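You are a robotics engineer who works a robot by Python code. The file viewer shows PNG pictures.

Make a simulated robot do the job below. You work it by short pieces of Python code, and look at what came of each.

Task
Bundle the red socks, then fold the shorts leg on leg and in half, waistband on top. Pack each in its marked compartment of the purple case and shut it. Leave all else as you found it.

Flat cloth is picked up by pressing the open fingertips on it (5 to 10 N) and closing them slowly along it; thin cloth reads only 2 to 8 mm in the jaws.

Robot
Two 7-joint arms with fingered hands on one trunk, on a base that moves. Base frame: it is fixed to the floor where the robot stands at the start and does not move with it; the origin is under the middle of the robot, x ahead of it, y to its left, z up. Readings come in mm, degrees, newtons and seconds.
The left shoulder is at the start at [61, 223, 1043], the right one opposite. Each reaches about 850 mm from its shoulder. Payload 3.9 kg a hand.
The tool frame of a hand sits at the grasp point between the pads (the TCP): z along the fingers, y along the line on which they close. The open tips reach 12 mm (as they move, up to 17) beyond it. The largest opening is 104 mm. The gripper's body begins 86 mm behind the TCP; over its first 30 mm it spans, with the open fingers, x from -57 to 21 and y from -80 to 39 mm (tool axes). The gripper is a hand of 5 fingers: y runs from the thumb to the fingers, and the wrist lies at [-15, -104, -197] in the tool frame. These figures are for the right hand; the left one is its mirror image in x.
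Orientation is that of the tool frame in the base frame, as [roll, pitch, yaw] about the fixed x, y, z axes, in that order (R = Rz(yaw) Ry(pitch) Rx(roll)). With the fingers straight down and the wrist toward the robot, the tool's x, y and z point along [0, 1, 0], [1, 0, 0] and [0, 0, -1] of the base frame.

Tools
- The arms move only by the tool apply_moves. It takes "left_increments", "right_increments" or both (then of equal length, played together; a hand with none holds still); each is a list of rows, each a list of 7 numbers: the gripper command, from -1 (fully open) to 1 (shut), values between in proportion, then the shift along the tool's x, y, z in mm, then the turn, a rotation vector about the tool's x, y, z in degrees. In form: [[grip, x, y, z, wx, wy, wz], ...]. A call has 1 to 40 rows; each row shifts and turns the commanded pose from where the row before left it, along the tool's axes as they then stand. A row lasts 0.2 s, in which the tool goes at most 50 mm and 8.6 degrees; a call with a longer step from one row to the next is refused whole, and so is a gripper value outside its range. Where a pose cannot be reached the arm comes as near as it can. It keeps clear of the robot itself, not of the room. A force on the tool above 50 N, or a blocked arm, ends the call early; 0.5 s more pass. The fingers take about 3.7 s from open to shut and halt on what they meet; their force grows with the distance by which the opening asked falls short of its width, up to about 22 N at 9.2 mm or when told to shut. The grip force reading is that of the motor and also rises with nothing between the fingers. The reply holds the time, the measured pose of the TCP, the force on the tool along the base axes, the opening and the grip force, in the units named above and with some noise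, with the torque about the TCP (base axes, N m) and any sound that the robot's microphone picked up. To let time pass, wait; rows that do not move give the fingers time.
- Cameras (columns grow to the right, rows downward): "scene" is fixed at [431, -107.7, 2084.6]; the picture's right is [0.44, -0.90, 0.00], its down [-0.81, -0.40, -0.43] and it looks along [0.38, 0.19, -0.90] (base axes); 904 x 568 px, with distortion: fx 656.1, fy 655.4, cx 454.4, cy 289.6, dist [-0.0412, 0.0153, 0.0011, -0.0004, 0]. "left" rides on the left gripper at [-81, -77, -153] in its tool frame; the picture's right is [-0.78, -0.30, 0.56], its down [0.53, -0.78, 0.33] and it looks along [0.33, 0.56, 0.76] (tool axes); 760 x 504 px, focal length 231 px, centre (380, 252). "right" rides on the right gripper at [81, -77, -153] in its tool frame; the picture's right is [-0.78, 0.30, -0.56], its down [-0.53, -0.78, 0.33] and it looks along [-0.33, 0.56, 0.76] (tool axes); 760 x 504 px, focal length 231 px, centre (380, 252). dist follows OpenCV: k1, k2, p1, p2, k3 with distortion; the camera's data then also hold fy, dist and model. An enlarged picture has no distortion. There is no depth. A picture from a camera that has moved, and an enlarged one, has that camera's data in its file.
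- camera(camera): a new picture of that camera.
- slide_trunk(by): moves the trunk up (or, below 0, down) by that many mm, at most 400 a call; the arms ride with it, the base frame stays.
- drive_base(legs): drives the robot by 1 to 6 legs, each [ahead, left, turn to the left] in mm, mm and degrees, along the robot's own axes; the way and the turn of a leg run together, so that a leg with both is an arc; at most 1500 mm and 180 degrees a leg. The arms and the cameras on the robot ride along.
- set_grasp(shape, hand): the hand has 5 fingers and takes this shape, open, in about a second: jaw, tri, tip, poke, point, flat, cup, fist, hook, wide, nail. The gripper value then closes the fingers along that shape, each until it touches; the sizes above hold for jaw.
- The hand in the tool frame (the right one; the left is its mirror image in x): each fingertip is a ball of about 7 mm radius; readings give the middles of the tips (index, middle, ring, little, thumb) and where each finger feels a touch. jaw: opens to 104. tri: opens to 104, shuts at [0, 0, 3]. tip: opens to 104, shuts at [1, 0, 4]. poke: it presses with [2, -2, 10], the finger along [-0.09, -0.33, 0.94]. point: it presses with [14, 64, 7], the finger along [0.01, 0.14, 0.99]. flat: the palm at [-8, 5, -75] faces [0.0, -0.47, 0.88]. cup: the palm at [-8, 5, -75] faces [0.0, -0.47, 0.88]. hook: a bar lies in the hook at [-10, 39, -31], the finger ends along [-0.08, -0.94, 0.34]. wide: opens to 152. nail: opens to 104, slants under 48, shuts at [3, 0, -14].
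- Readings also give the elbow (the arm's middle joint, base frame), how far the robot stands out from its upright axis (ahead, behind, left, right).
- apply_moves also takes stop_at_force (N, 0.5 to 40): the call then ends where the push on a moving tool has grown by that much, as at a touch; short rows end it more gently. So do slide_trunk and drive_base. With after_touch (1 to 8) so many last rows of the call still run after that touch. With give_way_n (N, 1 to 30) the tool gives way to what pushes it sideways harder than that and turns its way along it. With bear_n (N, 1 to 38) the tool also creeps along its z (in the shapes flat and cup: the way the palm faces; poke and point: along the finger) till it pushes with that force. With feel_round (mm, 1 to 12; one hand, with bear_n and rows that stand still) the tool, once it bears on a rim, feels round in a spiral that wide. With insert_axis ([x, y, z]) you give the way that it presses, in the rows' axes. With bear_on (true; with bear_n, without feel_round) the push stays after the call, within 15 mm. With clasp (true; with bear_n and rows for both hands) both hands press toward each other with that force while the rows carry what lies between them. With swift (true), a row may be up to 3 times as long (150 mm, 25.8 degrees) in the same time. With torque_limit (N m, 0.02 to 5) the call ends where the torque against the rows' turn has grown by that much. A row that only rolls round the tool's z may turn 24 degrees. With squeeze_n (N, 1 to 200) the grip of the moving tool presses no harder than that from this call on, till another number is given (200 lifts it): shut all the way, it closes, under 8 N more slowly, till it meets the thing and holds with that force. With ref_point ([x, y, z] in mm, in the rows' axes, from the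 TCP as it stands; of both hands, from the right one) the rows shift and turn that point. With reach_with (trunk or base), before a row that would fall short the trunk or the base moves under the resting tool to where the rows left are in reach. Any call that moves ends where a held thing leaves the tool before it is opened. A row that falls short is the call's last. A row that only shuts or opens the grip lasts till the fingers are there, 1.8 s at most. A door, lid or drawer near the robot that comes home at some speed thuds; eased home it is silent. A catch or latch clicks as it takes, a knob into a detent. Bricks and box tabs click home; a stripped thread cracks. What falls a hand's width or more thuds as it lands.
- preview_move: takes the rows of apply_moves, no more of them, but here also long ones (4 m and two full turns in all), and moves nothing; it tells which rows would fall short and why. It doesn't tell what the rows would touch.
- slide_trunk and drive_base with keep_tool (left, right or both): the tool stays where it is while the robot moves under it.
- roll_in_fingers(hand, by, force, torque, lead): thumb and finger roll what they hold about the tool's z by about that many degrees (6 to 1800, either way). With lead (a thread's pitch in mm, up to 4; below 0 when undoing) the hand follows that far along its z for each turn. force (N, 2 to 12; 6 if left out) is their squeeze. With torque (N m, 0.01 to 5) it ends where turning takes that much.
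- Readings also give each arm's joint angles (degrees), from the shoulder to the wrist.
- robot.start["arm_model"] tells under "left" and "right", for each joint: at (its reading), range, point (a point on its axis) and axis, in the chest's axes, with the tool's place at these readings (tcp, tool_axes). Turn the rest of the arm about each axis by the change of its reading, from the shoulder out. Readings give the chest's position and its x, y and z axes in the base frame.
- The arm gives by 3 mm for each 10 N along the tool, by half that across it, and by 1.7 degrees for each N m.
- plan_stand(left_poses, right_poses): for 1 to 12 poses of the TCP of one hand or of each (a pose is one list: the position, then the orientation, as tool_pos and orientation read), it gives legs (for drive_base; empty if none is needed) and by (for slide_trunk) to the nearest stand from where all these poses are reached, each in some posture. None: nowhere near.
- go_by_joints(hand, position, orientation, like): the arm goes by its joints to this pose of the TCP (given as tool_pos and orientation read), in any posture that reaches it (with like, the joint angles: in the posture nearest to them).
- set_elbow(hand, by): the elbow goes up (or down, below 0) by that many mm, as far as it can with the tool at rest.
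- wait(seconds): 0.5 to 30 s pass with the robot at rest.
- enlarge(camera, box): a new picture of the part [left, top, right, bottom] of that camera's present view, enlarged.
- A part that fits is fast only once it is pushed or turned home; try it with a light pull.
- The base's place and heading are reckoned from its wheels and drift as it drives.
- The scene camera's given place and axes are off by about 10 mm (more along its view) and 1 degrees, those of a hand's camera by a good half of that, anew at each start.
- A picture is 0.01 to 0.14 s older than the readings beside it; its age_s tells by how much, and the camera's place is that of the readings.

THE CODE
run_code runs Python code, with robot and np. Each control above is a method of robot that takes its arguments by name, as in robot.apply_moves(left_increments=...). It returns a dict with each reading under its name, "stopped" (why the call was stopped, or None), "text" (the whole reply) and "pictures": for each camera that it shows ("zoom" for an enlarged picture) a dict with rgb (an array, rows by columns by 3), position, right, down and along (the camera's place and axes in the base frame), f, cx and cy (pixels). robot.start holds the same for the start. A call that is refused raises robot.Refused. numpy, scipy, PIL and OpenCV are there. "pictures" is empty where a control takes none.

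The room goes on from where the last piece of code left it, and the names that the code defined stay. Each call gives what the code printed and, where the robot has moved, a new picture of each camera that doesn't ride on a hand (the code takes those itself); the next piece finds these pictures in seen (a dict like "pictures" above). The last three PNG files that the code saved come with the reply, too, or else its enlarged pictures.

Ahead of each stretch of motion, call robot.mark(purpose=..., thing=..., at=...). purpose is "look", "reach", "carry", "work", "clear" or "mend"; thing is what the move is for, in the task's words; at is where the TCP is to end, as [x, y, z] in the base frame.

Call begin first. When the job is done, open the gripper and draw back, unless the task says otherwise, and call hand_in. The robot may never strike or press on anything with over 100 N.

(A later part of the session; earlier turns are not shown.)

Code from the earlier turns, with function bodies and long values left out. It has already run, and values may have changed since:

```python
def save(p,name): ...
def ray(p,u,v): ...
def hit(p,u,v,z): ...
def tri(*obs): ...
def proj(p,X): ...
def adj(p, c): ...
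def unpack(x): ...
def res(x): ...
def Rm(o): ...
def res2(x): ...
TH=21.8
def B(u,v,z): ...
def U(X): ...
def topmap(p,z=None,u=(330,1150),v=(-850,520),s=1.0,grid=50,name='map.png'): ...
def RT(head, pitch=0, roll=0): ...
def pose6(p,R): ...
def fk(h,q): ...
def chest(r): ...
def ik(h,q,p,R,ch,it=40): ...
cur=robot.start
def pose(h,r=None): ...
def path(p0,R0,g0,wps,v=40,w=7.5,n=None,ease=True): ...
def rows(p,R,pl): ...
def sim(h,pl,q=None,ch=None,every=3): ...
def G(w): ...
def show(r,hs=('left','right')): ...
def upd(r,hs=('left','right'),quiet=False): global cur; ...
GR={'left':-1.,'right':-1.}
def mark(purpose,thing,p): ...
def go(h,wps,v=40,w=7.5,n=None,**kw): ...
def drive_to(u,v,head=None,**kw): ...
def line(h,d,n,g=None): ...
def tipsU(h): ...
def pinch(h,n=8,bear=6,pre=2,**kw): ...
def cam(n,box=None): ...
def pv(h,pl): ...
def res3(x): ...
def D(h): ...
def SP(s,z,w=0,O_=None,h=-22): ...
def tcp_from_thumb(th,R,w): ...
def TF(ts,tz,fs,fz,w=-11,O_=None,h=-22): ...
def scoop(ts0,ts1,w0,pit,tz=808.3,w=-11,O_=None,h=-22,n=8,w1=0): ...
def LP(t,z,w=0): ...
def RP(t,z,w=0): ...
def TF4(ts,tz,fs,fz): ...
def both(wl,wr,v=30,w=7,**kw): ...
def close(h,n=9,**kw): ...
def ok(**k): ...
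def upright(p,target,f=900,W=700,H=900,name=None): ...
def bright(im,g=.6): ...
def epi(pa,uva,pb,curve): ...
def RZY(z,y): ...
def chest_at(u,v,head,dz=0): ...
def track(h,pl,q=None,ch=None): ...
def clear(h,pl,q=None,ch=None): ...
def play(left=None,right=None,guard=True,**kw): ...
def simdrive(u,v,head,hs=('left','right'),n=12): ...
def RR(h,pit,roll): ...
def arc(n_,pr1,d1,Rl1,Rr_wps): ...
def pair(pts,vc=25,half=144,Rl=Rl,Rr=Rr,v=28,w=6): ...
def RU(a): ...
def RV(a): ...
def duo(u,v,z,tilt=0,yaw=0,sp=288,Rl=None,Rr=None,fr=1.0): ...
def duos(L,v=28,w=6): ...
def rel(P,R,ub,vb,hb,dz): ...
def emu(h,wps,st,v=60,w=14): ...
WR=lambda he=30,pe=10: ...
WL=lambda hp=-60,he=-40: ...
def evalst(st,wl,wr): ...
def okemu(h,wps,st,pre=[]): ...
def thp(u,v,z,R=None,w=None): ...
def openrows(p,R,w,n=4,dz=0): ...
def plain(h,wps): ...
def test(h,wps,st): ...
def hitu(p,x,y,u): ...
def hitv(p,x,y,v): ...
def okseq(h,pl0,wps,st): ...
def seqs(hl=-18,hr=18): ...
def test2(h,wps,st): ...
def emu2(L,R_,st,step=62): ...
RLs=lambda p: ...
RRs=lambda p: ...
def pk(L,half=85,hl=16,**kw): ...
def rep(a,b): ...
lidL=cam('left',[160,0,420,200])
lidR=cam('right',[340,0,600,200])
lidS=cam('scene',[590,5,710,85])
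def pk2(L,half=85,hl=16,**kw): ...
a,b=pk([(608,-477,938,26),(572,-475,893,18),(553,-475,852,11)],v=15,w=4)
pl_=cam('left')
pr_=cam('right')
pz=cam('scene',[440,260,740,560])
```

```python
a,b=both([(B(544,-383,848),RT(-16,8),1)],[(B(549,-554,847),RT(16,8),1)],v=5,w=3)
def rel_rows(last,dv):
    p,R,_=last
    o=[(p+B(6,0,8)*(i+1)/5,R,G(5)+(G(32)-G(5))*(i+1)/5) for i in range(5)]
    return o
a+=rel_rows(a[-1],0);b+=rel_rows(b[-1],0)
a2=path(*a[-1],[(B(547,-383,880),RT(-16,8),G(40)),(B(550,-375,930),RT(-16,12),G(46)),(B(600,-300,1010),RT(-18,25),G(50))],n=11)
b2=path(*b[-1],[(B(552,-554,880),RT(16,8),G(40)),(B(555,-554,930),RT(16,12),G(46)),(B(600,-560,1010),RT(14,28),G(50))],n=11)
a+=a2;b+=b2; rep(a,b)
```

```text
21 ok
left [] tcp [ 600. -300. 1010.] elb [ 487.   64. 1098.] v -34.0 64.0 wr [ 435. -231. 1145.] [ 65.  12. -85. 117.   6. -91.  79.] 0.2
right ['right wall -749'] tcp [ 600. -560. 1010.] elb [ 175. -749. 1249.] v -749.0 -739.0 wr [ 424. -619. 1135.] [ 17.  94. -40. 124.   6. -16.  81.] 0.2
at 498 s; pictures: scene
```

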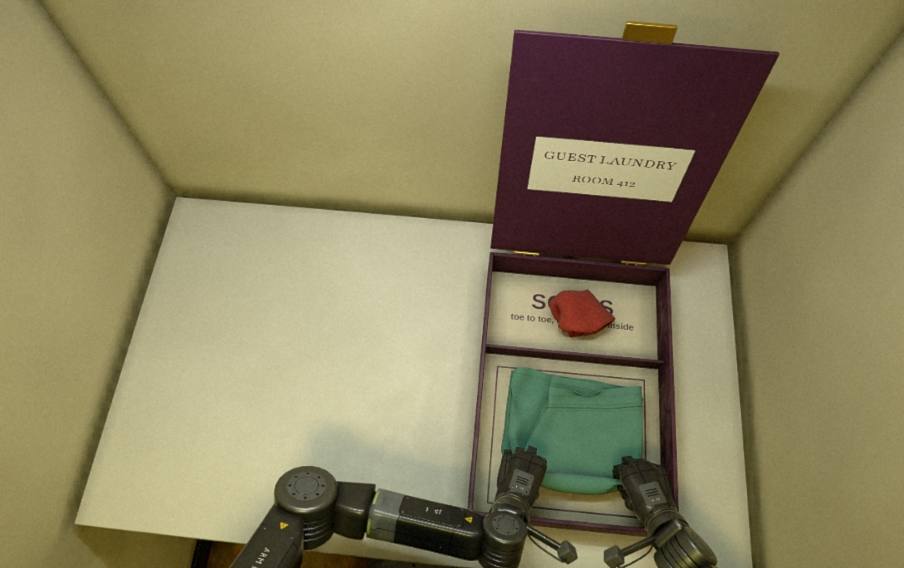

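```python
a=a[:-11];b=b[:-11]
a2=path(*a[-1],[(B(547,-383,880),RT(-16,8),G(40)),(B(552,-372,935),RT(-16,13),G(46)),(B(585,-220,1000),RT(-14,28),G(50)),(B(610,-40,1000),RT(-10,36),G(50))],n=15)
b2=path(*b[-1],[(B(552,-554,880),RT(16,8),G(40)),(B(557,-554,935),RT(16,13),G(46)),(B(610,-565,1020),RT(10,32),G(52)),(B(660,-580,1120),RT(4,45),G(60))],n=15)
a+=a2;b+=b2; rep(a,b)
assert clear('right',b)[1][:,1].min()>-752
mark('clear','shorts',b[-1][0])
r=play(left=a,right=b,guard=False)
pz=cam('scene',[440,240,740,560]); save(pz,'z.png'); topmap(pz,z=815,u=(440,1020),v=(-700,-250),s=1.5)
pl_=cam('left'); save(pl_,'l.png')
```

```text
25 ok
left [] tcp [ 610.  -40. 1000.] elb [ 346.  301. 1147.] v -34.0 301.0 wr [ 415.   10. 1098.] [ 59.  62. -90. 138. -15. -69.  91.] 0.1
right ['right wall -749'] tcp [ 660. -580. 1120.] elb [ 183. -749. 1231.] v -749.0 -739.0 wr [ 448. -610. 1186.] [ 24.  90. -34. 123.  -4. -27.  93.] 0.3
t 503.8 stopped None base [ 171.4 -192.7] -1.8 chest z 1234.8
left tcp [ 609.9  -40.9 1001.1] z [0.58, -0.1, -0.81] y [0.79, -0.15, 0.59] F [ 1.3 -0.5 -2. ] w 48.6 gf 0.0 elb [ 350.  302. 1147.] q [ 60.  62. -91. 138. -15. -70.  91.]
right tcp [ 659.7 -580.  1120.4] z [0.7, 0.06, -0.71] y [0.71, 0.05, 0.71] F [-0.5 -0.   0.2] w 58.9 gf 0.0 elb [ 182. -747. 1237.] q [ 26.  91. -36. 123.  -5. -26.  95.]
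  > left joints allow a turn about the tool's z of: [70.0, -50.0]
  > right joints allow a turn about the tool's z of: [130.0, -300.0]
  > stops so far: 1
at 504 s; pictures: scene, z.png, map.png, l.png
```

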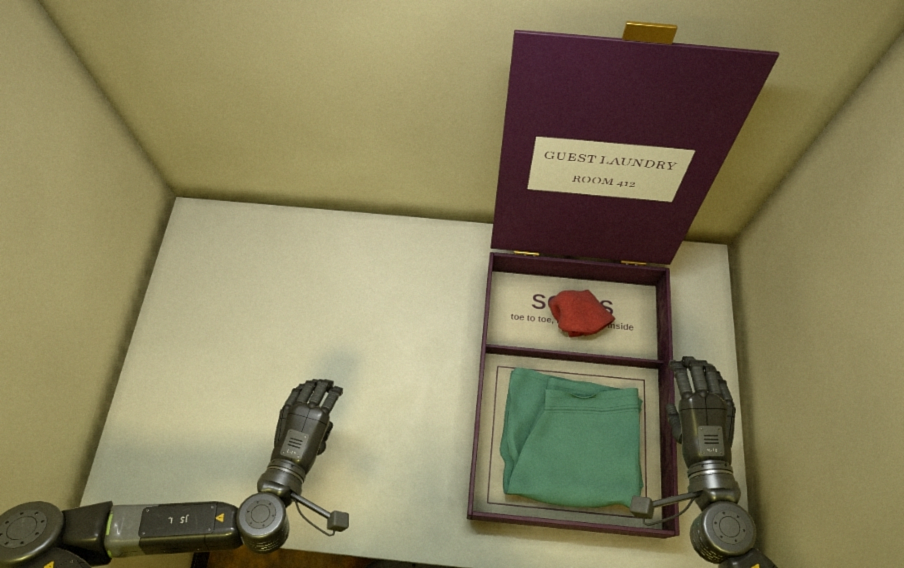

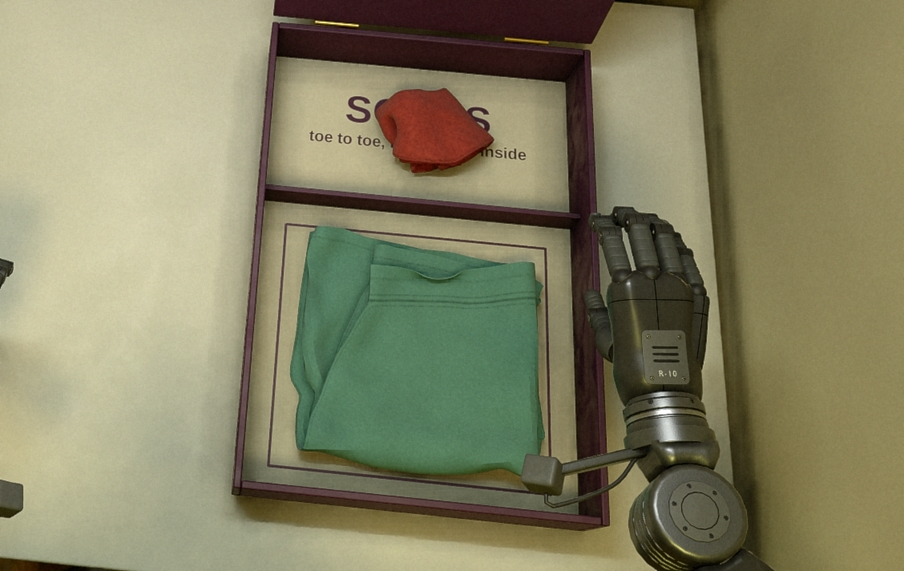

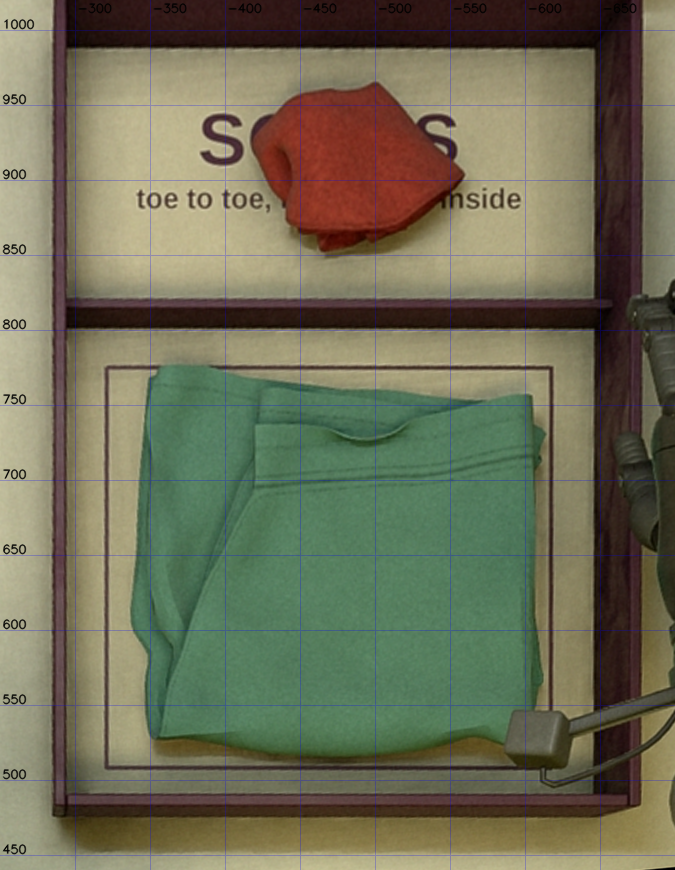

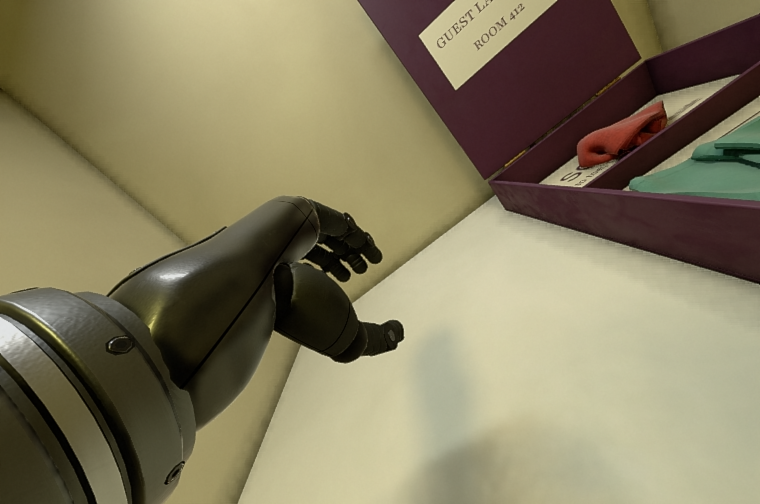

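```python
z1=cam('scene',[485,350,665,520]); save(z1,'z1.png')
z2=cam('left',[540,60,760,230]); save(z2,'z2.png')
pr_=cam('right'); save(pr_,'r.png')
```

```text
at 504 s; pictures: z1.png, z2.png, r.png
```

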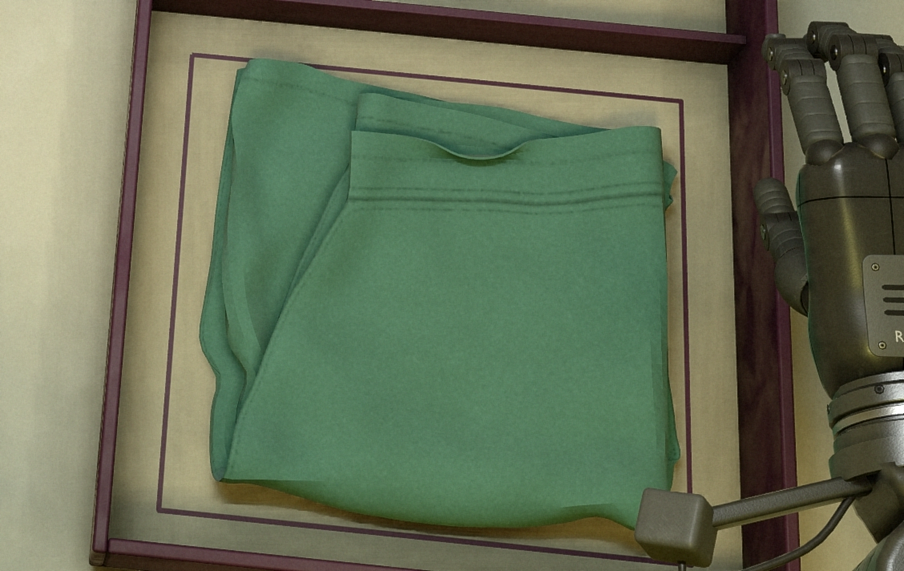

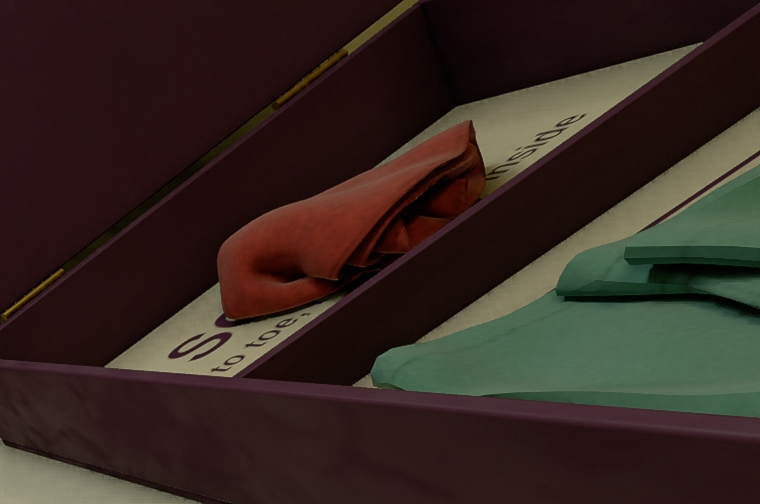

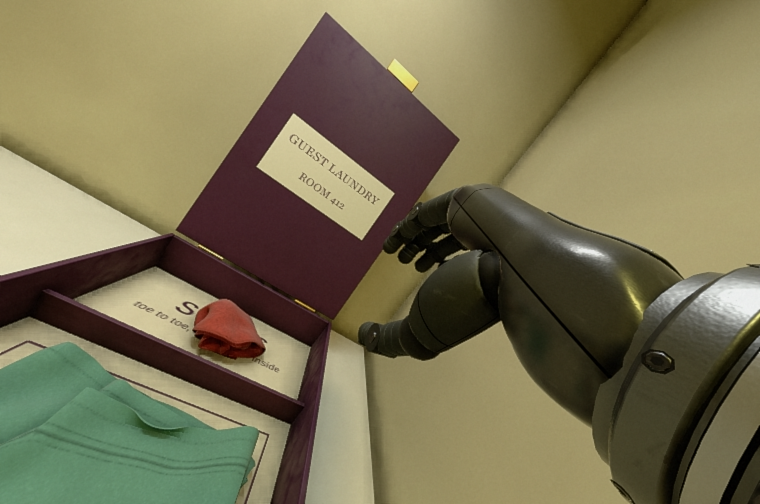

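```python
z1=cam('scene',[600,370,670,430]); save(z1,'z1.png')
z2=cam('right',[170,400,300,504]); save(z2,'z2.png')
z3=cam('scene',[490,355,570,420]); save(z3,'z3.png')
```

```text
at 504 s; pictures: z1.png, z2.png, z3.png
```

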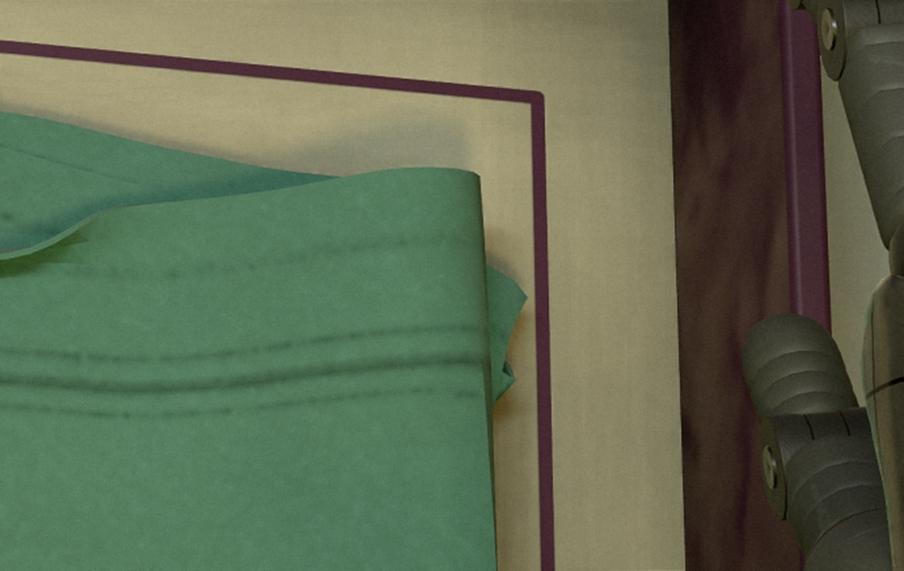

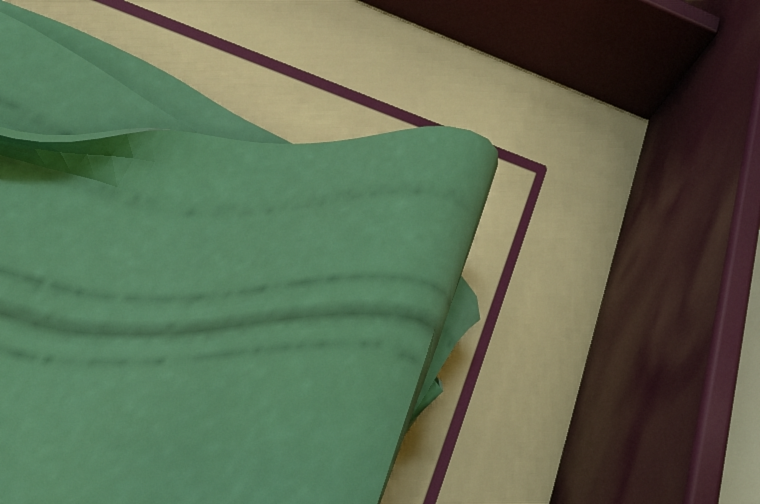

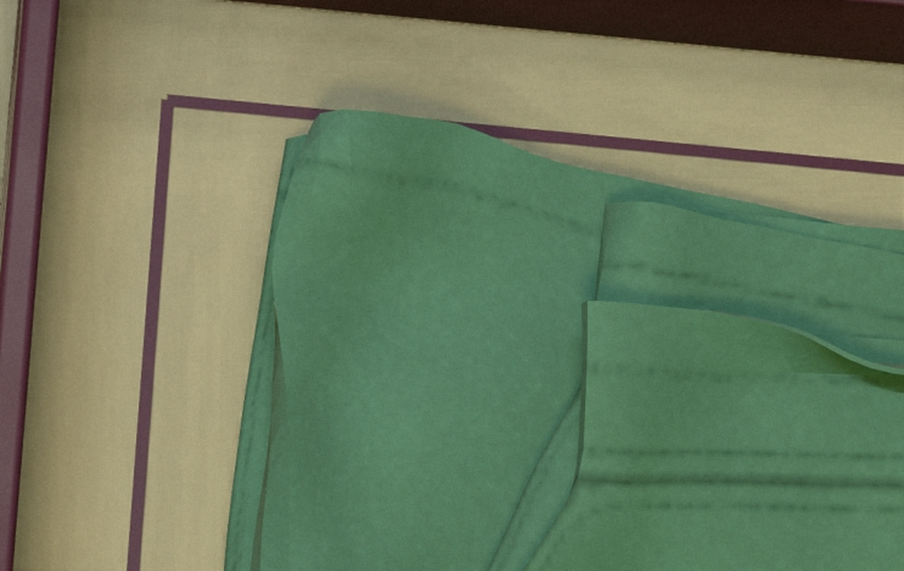

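```python
HU,HZ=996.,890.
def lidpose(th,pitch,w,v=-460,rC=553,yC=None,hd=0,HU=None,HZ=None):
    HU=globals()['HU'] if HU is None else HU; HZ=globals()['HZ'] if HZ is None else HZ
    t=np.radians(th);e=np.array([-np.cos(t),0,np.sin(t)]);n=np.array([np.sin(t),0,np.cos(t)])
    C=np.array([HU,v,HZ])+rC*e+7*n;R=RT(hd,pitch)
    return B(*C)-R[:,1]*(w/2 if yC is None else yC)+R[:,2]*12,R,G(w)
def thumbpose(th,r,pitch,w,v=-460,hd=0,nn=-8):
    t=np.radians(th);e=np.array([-np.cos(t),0,np.sin(t)]);n=np.array([np.sin(t),0,np.cos(t)])
    R=RT(hd,pitch);return tcp_from_thumb(B(*(np.array([HU,v,HZ])+r*e+nn*n)),R,w),R,G(w)
def trackst(h,pl,st,q): 
    bad,E,Wr,Q,er=clear(h,pl,q,chest_at(*st));return bad,E,Wr,Q,er
for hA,pit in((8,48),(10,45),(5,52)):
    A=(272,-190,hA,0);Bs=(0,-190,hA,0)
    x,y,a_=cur['robot x, y, heading'];M=RV(hA+TH-a_);p0,R0=pose('right')
    pA=B(A[0],A[1],0)+M@(p0-[x,y,0]);RA=M@R0
    hook=lidpose(97.6,pit,60,yC=23)
    pre=(hook[0]-hook[1][:,2]*60,hook[1],hook[2])
    pl=path(pA,RA,0,[(B(900,-500,1350),RT(4,pit),0),pre,hook])
    bad,E,Wr,Q,er=trackst('right',pl,A,cur['right_joint angles']);print(hA,pit,'hook',U(hook[0]).round(),bad,er.max().round(),Q[-1].round(),E[:,1].min().round())
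    p1=hook[0]+B(Bs[0]-A[0],0,0)
    arc=[thumbpose(th,r_,p_,w_) for th,r_,p_,w_ in((58,532,pit,40),(48,540,48,24),(38,542,52,16),(28,543,56,14),(18,543,60,14),(9,543,62,14),(0,543,64,16))]
    pl2=path(p1,hook[1],0,arc,v=25)
    bad,E,Wr,Q2,er=trackst('right',pl2,Bs,Q[-1]);print('   arc',bad,er.max().round(),'q4max',Q2[:,3].max().round(),'elbv',E[:,1].min().round());print(Q2[::5].round())
```

```text
8 48 hook [1070. -460. 1412.] [] 0.0 [ 96.  29. -40.  49.  32. -48.  15.] -734.0
   arc [] 0.0 q4max 138.0 elbv -724.0
[[ 94.  31. -39.  53.  31. -49.  17.]
 [ 76.  47. -36.  91.  28. -61.  34.]
 [ 55.  62. -30. 118.  21. -63.  51.]
 [ 21.  76. -22. 135.  -7. -58.  81.]
 [ -6.  74. -25. 135. -48. -61. 105.]
 [-12.  60. -34. 119. -77. -60. 120.]]
10 45 hook [1068. -460. 1412.] [] 0.0 [ 97.  31. -39.  49.  33. -52.  14.] -730.0
   arc [] 0.0 q4max 139.0 elbv -728.0
[[ 95.  33. -38.  53.  32. -54.  16.]
 [ 75.  50. -34.  93.  30. -64.  33.]
 [ 50.  67. -27. 122.  20. -62.  55.]
 [ 12.  83. -20. 138. -14. -60.  92.]
 [ -7.  78. -31. 135. -54. -67. 112.]
 [-11.  61. -40. 115. -80. -66. 124.]]
5 52 hook [1071. -460. 1412.] [] 0.0 [ 95.  26. -41.  47.  31. -41.  18.] -739.0
   arc [] 0.0 q4max 136.0 elbv -713.0
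[[ 93.  28. -41.  52.  30. -43.  20.]
 [ 76.  43. -38.  89.  25. -57.  35.]
 [ 59.  57. -33. 116.  21. -62.  49.]
 [ 28.  68. -26. 133.  -5. -57.  73.]
 [ -2.  66. -25. 133. -46. -54.  97.]
 [-11.  54. -31. 118. -78. -52. 117.]]
at 504 s; pictures: none, as the robot has not moved
```

```python
hook=lidpose(97.6,50,60,yC=23)
mark('reach','lid of the purple case',hook[0])
r=drive_to(256,-190,8)
pre=(hook[0]-hook[1][:,2]*62+hook[1][:,1]*5,hook[1],hook[2])
pl=path(*pose('right'),GR['right'],[(B(890,-470,1360),RT(4,50),G(60)),pre],v=44,w=7)
bad,E,Wr,Q,er=clear('right',pl);print(len(pl),bad,E[:,1].min().round(),U(pre[0]).round(),Q[-1].round(),er.max().round(1),ok(right=pl))
assert E[:,1].min()>-752
r=play(right=pl,guard=False)
print(tipsU('right'))
pr_=cam('right'); save(pr_,'r.png')
zT=cam('right',[270,200,470,400]); save(zT,'zT.png')
sT=cam('scene',[580,0,740,110]); save(sT,'sT.png')
```

```text
t 505.6 stopped None base [ 258.1 -191.6] 7.8 chest z 1234.8
left tcp [ 660.4   32.9 1001.2] z [0.59, 0.0, -0.81] y [0.81, -0.01, 0.59] F [ 1.1 -0.1 -1.7] w 48.6 gf 0.2 elb [ 347.  326. 1147.] q [ 60.  62. -91. 138. -15. -70.  91.]
right tcp [ 800.2 -490.  1120.4] z [0.69, 0.17, -0.71] y [0.69, 0.17, 0.71] F [-0.5 -0.2  0. ] w 59.2 gf 0.1 elb [ 358. -734. 1237.] q [ 26.  91. -36. 123.  -5. -26.  95.]
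  > stops so far: 1
12 [] -735.0 [1026. -460. 1456.] [ 99.  31. -40.  53.  32. -52.  16.] 0.3 ok
t 508.6 stopped None base [ 257.9 -191.6] 7.8 chest z 1234.1
right tcp [1027.2 -458.9 1454.4] z [0.76, 0.0, -0.65] y [0.65, 0.0, 0.76] F [-0.6 -0.2  0.2] w 59.2 gf 0.1 elb [ 598. -529. 1291.] q [ 99.  31. -39.  54.  32. -52.  16.]
  > right joints allow a turn about the tool's z of: [70.0, -40.0]
  > stops so far: 1
[[1053.8 -453.1 1479.3]
 [1054.3 -469.8 1480.1]
 [1050.9 -487.6 1482.6]
 [1043.6 -501.6 1492.4]
 [1005.1 -459.2 1423.7]]
at 509 s; pictures: scene, r.png, zT.png, sT.png
```

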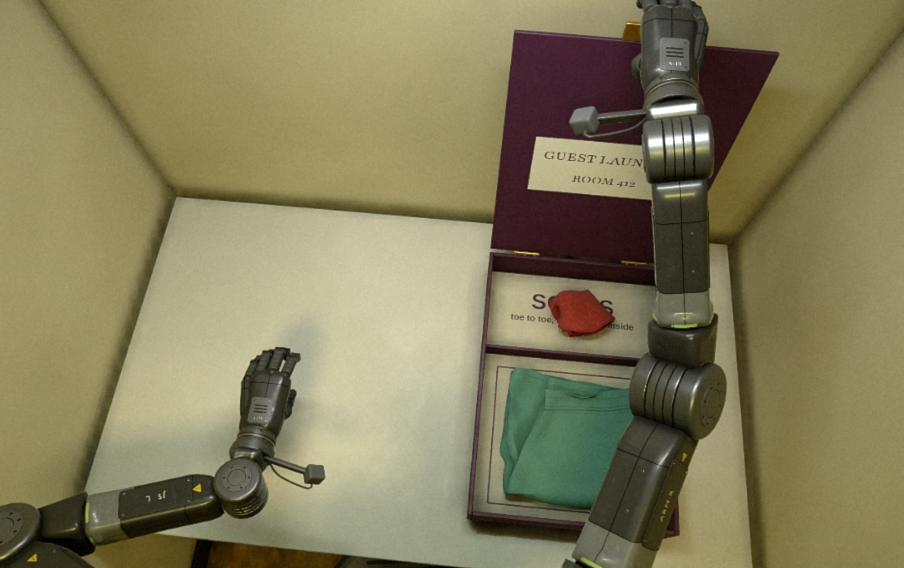

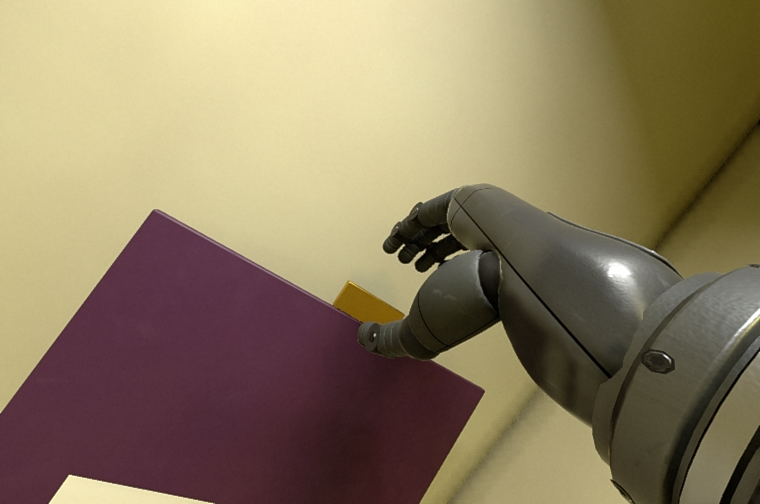

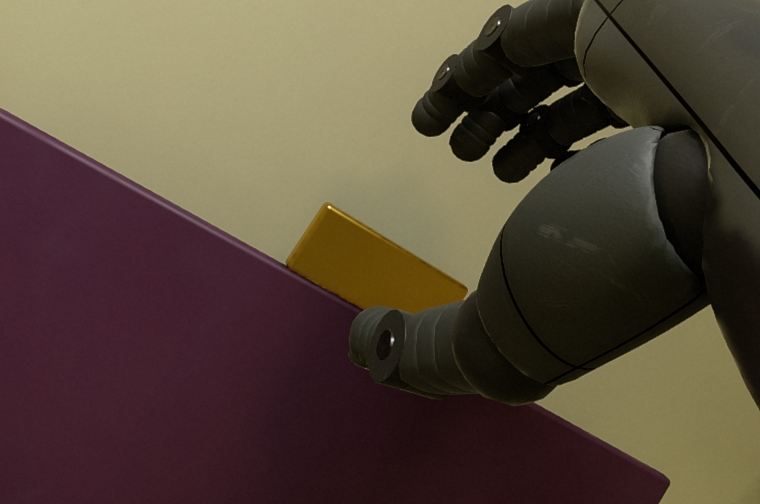

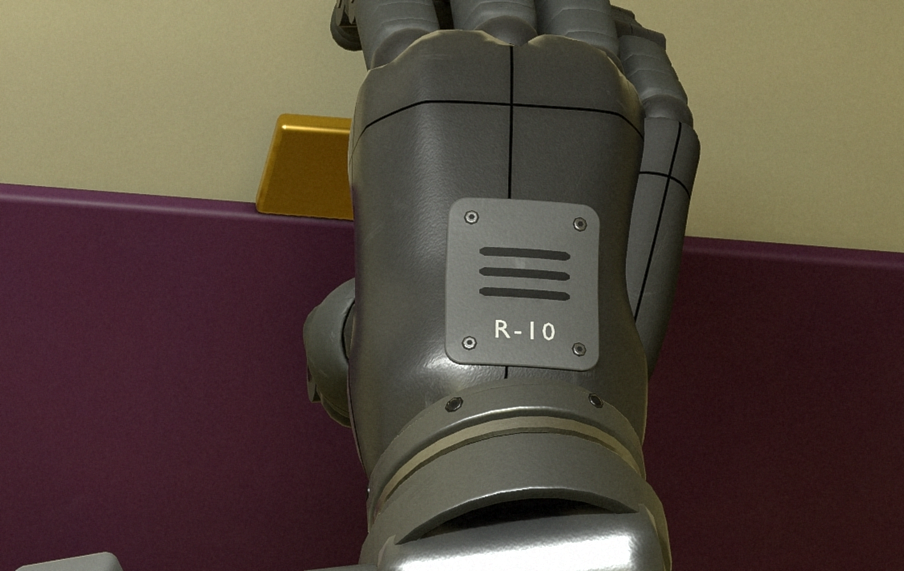

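```python
X,e=tri((zT,329,206),(sT,283,127)); print('tab TL (hand+scene)',U(X).round(1),e.round(1))
X,e=tri((zT,288,265),(sT,261,210)); print('tab BL',U(X).round(1),e.round(1))
X,e=tri((zT,329,206),(lidL,236,97)); print('tab TL (two hand views)',U(X).round(1),e.round(1))
sF=cam('scene')
X,e=tri((pr_,155,211),(sF,514,32)); print('lid TL',U(X).round(1),e.round(1))
X,e=tri((pr_,484,392),(sF,778,54)); print('lid TR',U(X).round(1),e.round(1))
for uu in (1060,1065,1070,1075): print(uu,hitu(pr_,155,211,uu).round(),hitu(pr_,484,392,uu).round(),hitu(zT,329,206,uu+3).round())
```

```text
tab TL (hand+scene) [1066.7 -440.7 1440.6] [5.6 5.6]
tab BL [1062.5 -440.3 1415.9] [5.2 5.2]
tab TL (two hand views) [1069.1 -442.3 1437.6] [4.9 4.9]
lid TL [1081.4 -288.1 1401.9] [3.7 3.7]
lid TR [1055.4 -648.5 1416.9] [4.9 4.9]
1060 [1060. -301. 1413.] [1060. -662. 1411.] [1063. -445. 1441.]
1065 [1065. -298. 1411.] [1065. -669. 1408.] [1068. -447. 1439.]
1070 [1070. -296. 1409.] [1070. -676. 1406.] [1073. -448. 1438.]
1075 [1075. -294. 1407.] [1075. -684. 1404.] [1078. -450. 1437.]
at 509 s; pictures: none, as the robot has not moved
```

```python
HU,HZ=994.,889.
Rh=RT(0,50)
pl=path(*pose('right'),GR['right'],[(B(1060,-469,1428),Rh,G(60)),(B(1067,-470,1404),Rh,G(60))],v=10,w=4)
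print(len(pl),ok(right=pl))
r=play(right=pl,guard=False,stop_at_force=6)
print(tipsU('right'))
zT=cam('right',[270,170,470,370]); save(zT,'zT.png')
zl=cam('left'); save(zl,'l.png')
```

```text
9 ok
t 512.5 stopped None base [ 257.9 -191.6] 7.8 chest z 1234.1
right tcp [1067.4 -470.1 1404.1] z [0.76, -0.01, -0.64] y [0.64, 0.0, 0.76] F [-0.2 -0.   0.3] w 59.2 gf 0.0 elb [ 605. -519. 1275.] q [ 95.  29. -39.  45.  32. -43.  13.]
  > right joints allow a turn about the tool's z of: [60.0, -30.0]
  > stops so far: 1
[[1093.9 -464.2 1429. ]
 [1094.3 -480.9 1430. ]
 [1090.8 -498.7 1432.6]
 [1083.3 -512.6 1442.5]
 [1045.2 -470.5 1373.3]]
at 513 s; pictures: scene, zT.png, l.png
```

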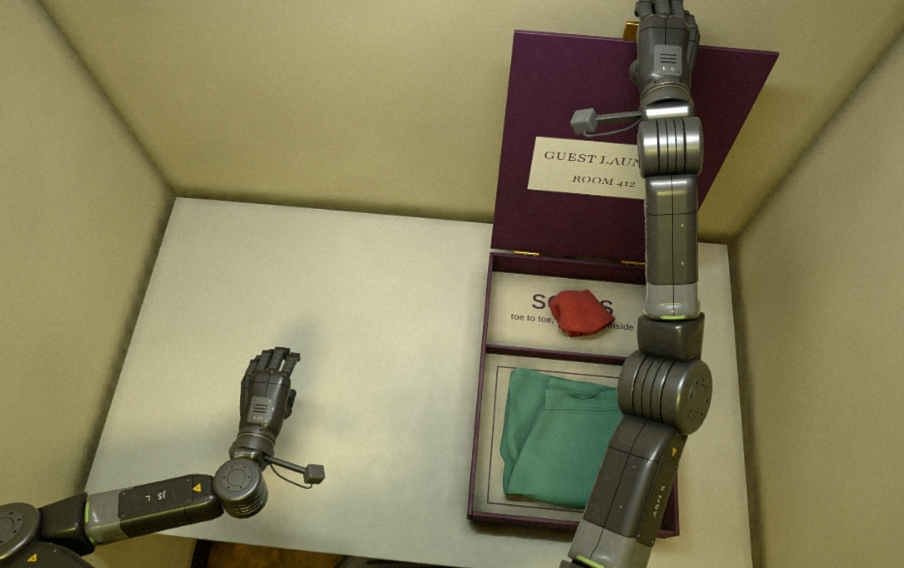

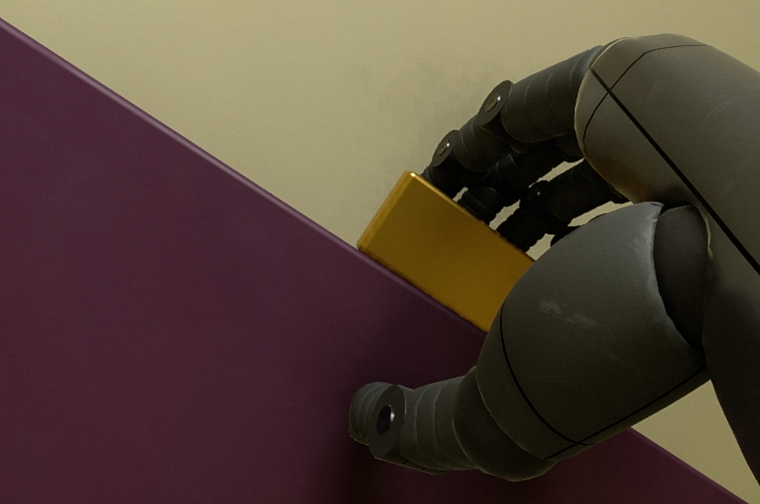

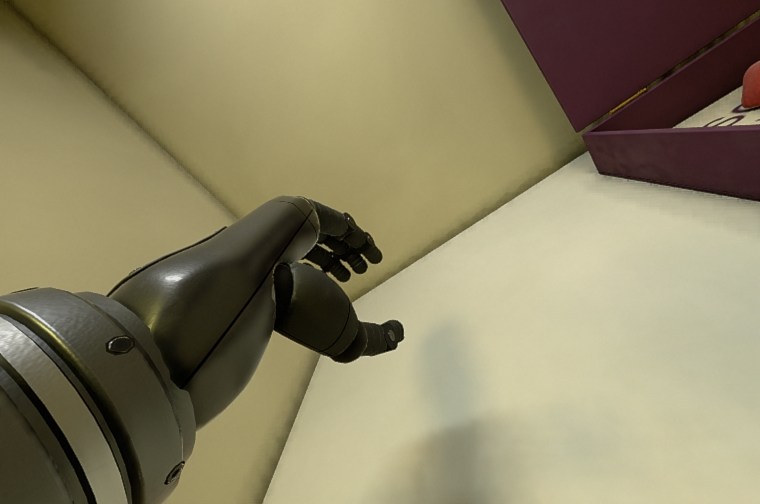

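```python
mark('work','lid of the purple case',B(448,-470,897))
r=drive_to(257.9-245,-191.6,7.8,stop_at_force=14)
print(tipsU('right'))
zT=cam('right',[250,170,470,390]); save(zT,'zT.png')
zl=cam('left'); save(zl,'l.png')
```

```text
t 520.8 stopped None base [   9.6 -193.1] 8.0 chest z 1234.1
left tcp [ 415.9   35.2 1000.5] z [0.59, 0.01, -0.81] y [0.81, -0.0, 0.59] F [ 1.1 -0.4 -2. ] w 48.6 gf 0.0 elb [  99.  326. 1147.] q [ 60.  62. -91. 139. -15. -70.  91.]
right tcp [ 825.8 -465.4 1404.6] z [0.76, -0.0, -0.64] y [0.64, 0.01, 0.76] F [-0.7 -0.1  0.1] w 60.2 gf 0.0 elb [ 364. -517. 1275.] q [ 95.  29. -39.  45.  32. -43.  13.]
  > right_touch: [-, -, -, -, [0.4, -31.7, 7.1]]
  > stops so far: 1
[[ 853.  -458.9 1430.2]
 [ 852.8 -475.9 1430.5]
 [ 849.5 -493.7 1433.1]
 [ 842.2 -507.7 1443. ]
 [ 803.7 -466.  1373.8]]
at 521 s; pictures: scene, zT.png, l.png
```

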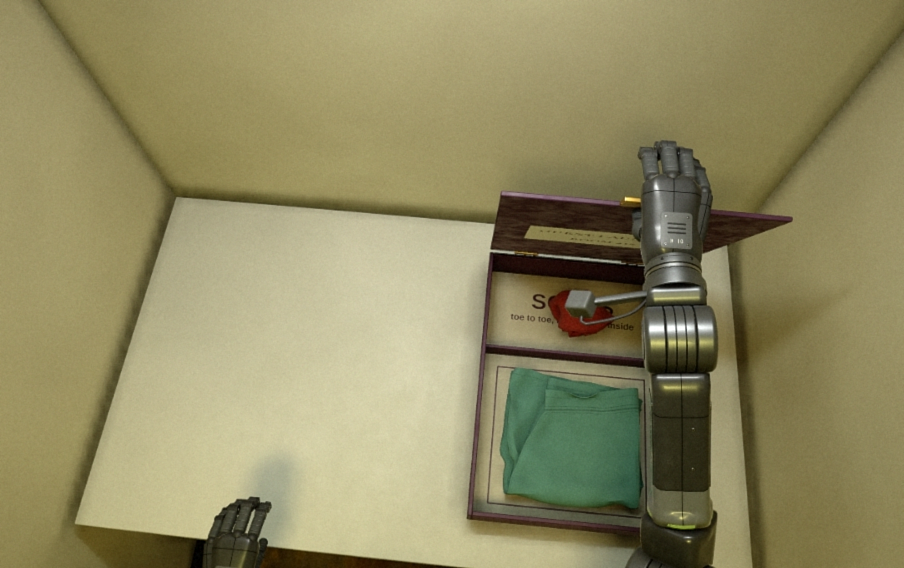

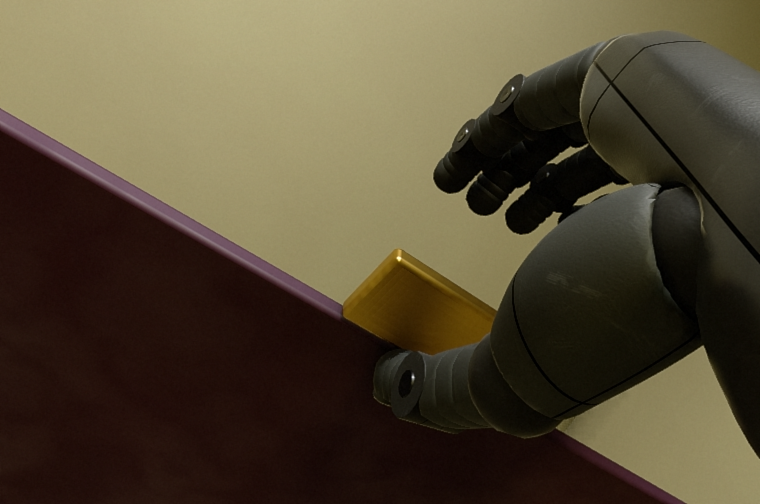

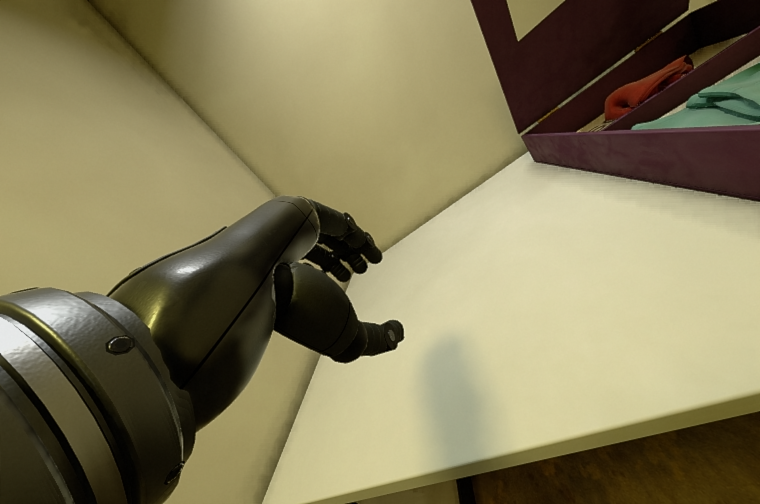

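```python
pr_=cam('right'); save(pr_,'r.png')
def pol(P): return round(float(np.hypot(P[0]-HU,P[2]-HZ)),1),round(float(np.degrees(np.arctan2(P[2]-HZ,HU-P[0]))),1)
for vv in (-437,-442,-447):
    for q in ((345,316),(399,256)):
        P=hitv(zT,*q,vv); print(vv,q,P.round(),pol(P))
print('thumb',pol(tipsU('right')[4]))
sF=cam('scene')
sT=cam('scene',[600,170,700,240]); save(sT,'sT.png')
```

```text
-437 (345, 316) [ 792. -437. 1394.] (543.9, 68.2)
-437 (399, 256) [ 786. -437. 1416.] (566.4, 68.5)
-442 (345, 316) [ 805. -442. 1389.] (534.3, 69.3)
-442 (399, 256) [ 799. -442. 1413.] (559.2, 69.6)
-447 (345, 316) [ 819. -447. 1384.] (524.8, 70.5)
-447 (399, 256) [ 812. -447. 1410.] (552.2, 70.8)
thumb (520.8, 68.6)
at 521 s; pictures: r.png, sT.png
```

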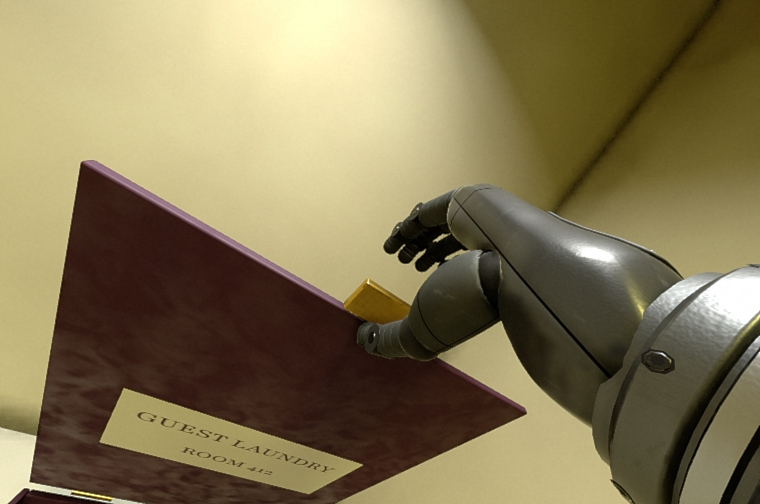

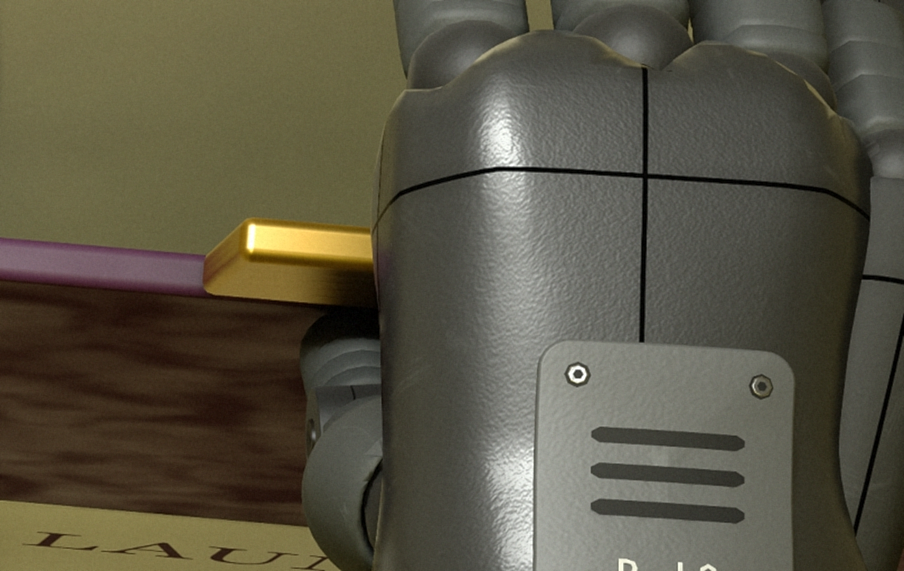

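```python
arc=[thumbpose(th,r_,p_,w_,v=-471) for th,r_,p_,w_ in((64,526,50,52),(58,532,50,42),(52,535,51,32),(46,537,52,24),(40,538,54,20),(34,538,56,20),(28,538,58,20),(22,538,60,20),(16,538,62,20),(10,538,63,20))]
pl=path(*pose('right'),GR['right'],arc,v=22,w=5)
bad,E,Wr,Q,er=clear('right',pl);print(len(pl),bad,E[:,1].min().round(),Q[:,3].max().round(),Q[-1].round(),er.max().round(1),ok(right=pl))
fin=pl+path(*pl[-1],[thumbpose(0,544,65,20,v=-471),thumbpose(-1.5,544,65,20,v=-471)],v=40,ease=False)
print(len(fin),ok(right=fin))
```

```text
29 [] -731.0 138.0 [-20.  64. -23. 127. -71. -58. 116.] 0.2 ok
32 ok
at 521 s; pictures: scene
```

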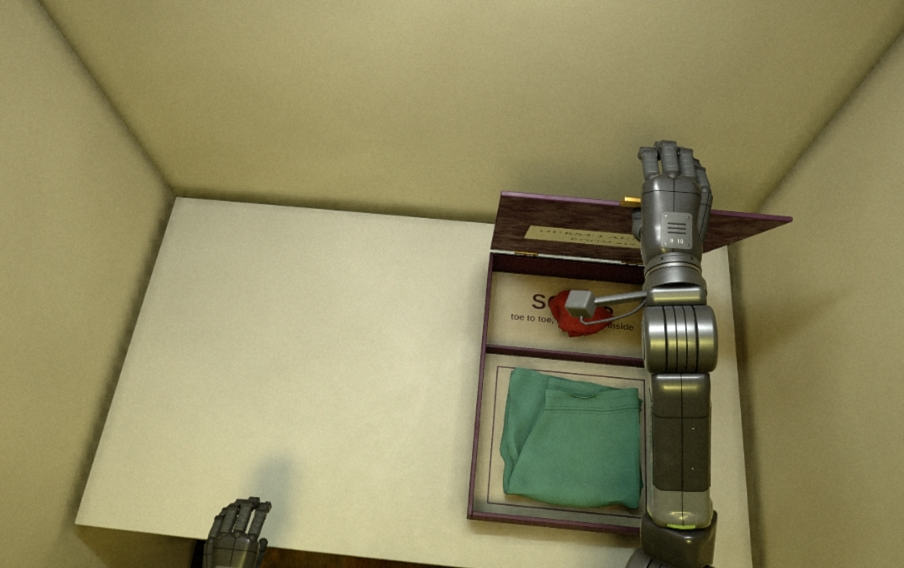

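```python
pl=path(*pose('right'),GR['right'],arc[:5],v=22,w=5)
r=play(right=pl)
print('thumb',pol(tipsU('right')[4]))
zT=cam('right',[270,190,470,370]); save(zT,'zT.png')
zl=cam('left'); save(zl,'l.png')
```

```text
t 525.3 stopped None base [   9.7 -193.1] 8.0 chest z 1233.4
right tcp [ 584.7 -471.7 1244.7] z [0.81, -0.0, -0.59] y [0.59, -0.0, 0.81] F [-1.2 -0.2 -1.4] w 20.2 gf 0.2 elb [ 192. -700. 1151.] q [ 41.  69. -23. 127.  13. -59.  61.]
  > right_touch: [-, -, -, -, [0.0, -17.3, 5.6]]
  > right joints allow a turn about the tool's z of: [250.0, -40.0]
  > stops so far: 1
thumb (536.8, 38.5)
at 525 s; pictures: scene, zT.png, l.png
```

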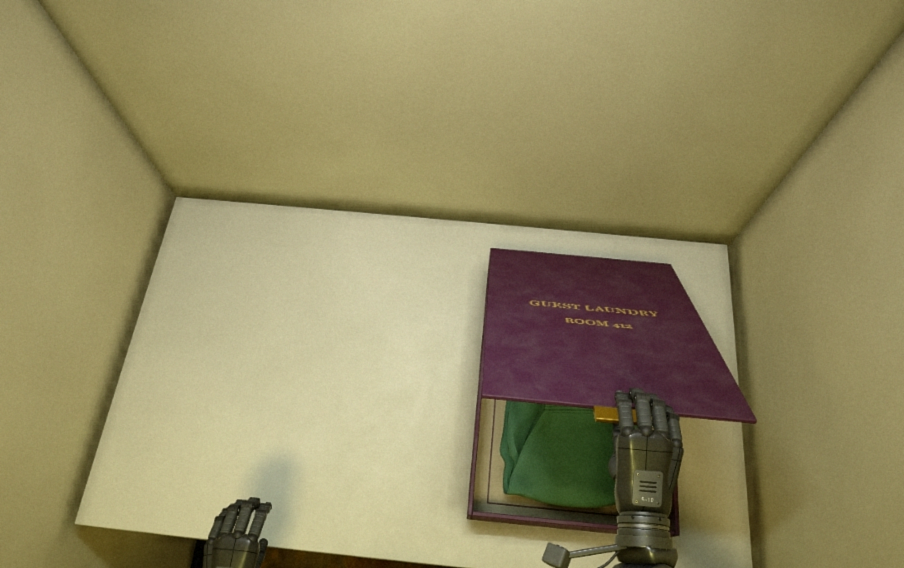

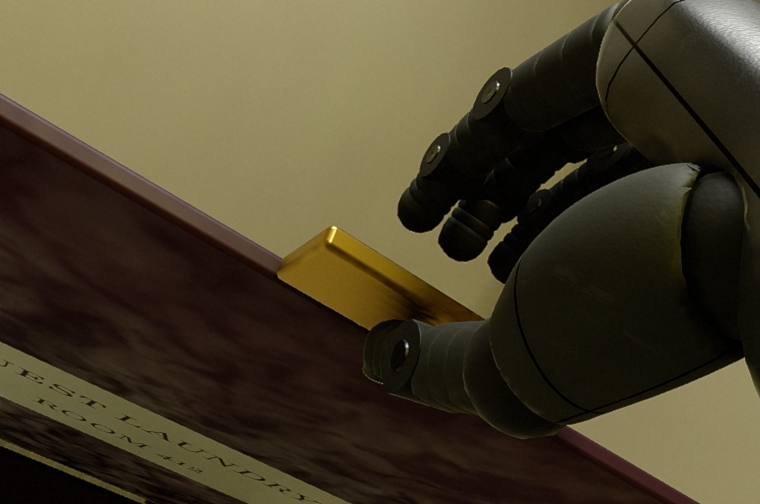

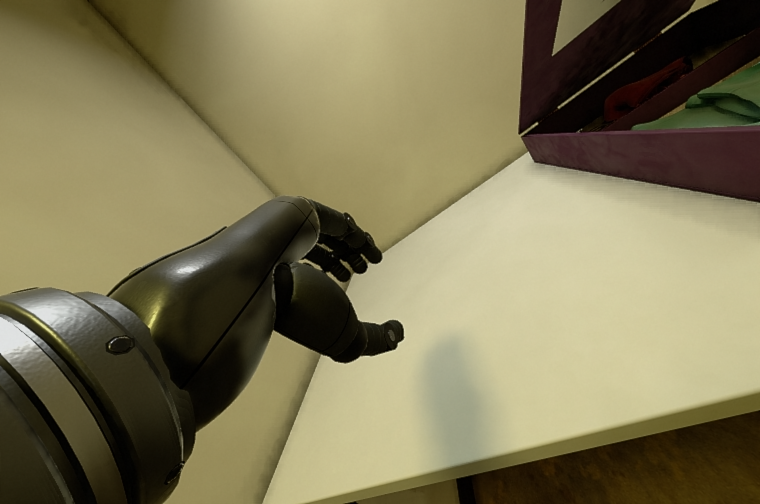

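```python
arc2=[thumbpose(th,r_,p_,w_,v=-471) for th,r_,p_,w_ in((34,539,56,20),(28,540,58,20),(22,540,60,20),(16,541,62,20),(11,541,63,20),(7,541,64,20))]
pl=path(*pose('right'),GR['right'],arc2,v=20,w=5)
r=play(right=pl)
print('thumb',pol(tipsU('right')[4]),tipsU('right')[4])
zT=cam('right',[250,190,490,420]); save(zT,'zT.png')
sT=cam('scene',[500,470,660,568]); save(sT,'sT.png')
zl=cam('left'); save(zl,'l.png')
```

```text
t 529.4 stopped None base [   9.8 -193.1] 8.0 chest z 1234.3
right tcp [ 460.7 -470.6  963.9] z [0.9, 0.0, -0.44] y [0.44, 0.0, 0.9] F [-1.   0.2 -1.8] w 19.8 gf 0.2 elb [  55. -698. 1071.] q [-20.  61. -26. 122. -78. -59. 120.]
  > right_touch: [-, -, -, -, [0.2, -13.0, -0.7]]
  > right joints allow a turn about the tool's z of: [170.0, -150.0]
  > stops so far: 1
thumb (542.0, 6.0) [ 454.9 -470.5  945.4]
at 529 s; pictures: scene, zT.png, sT.png, l.png
```

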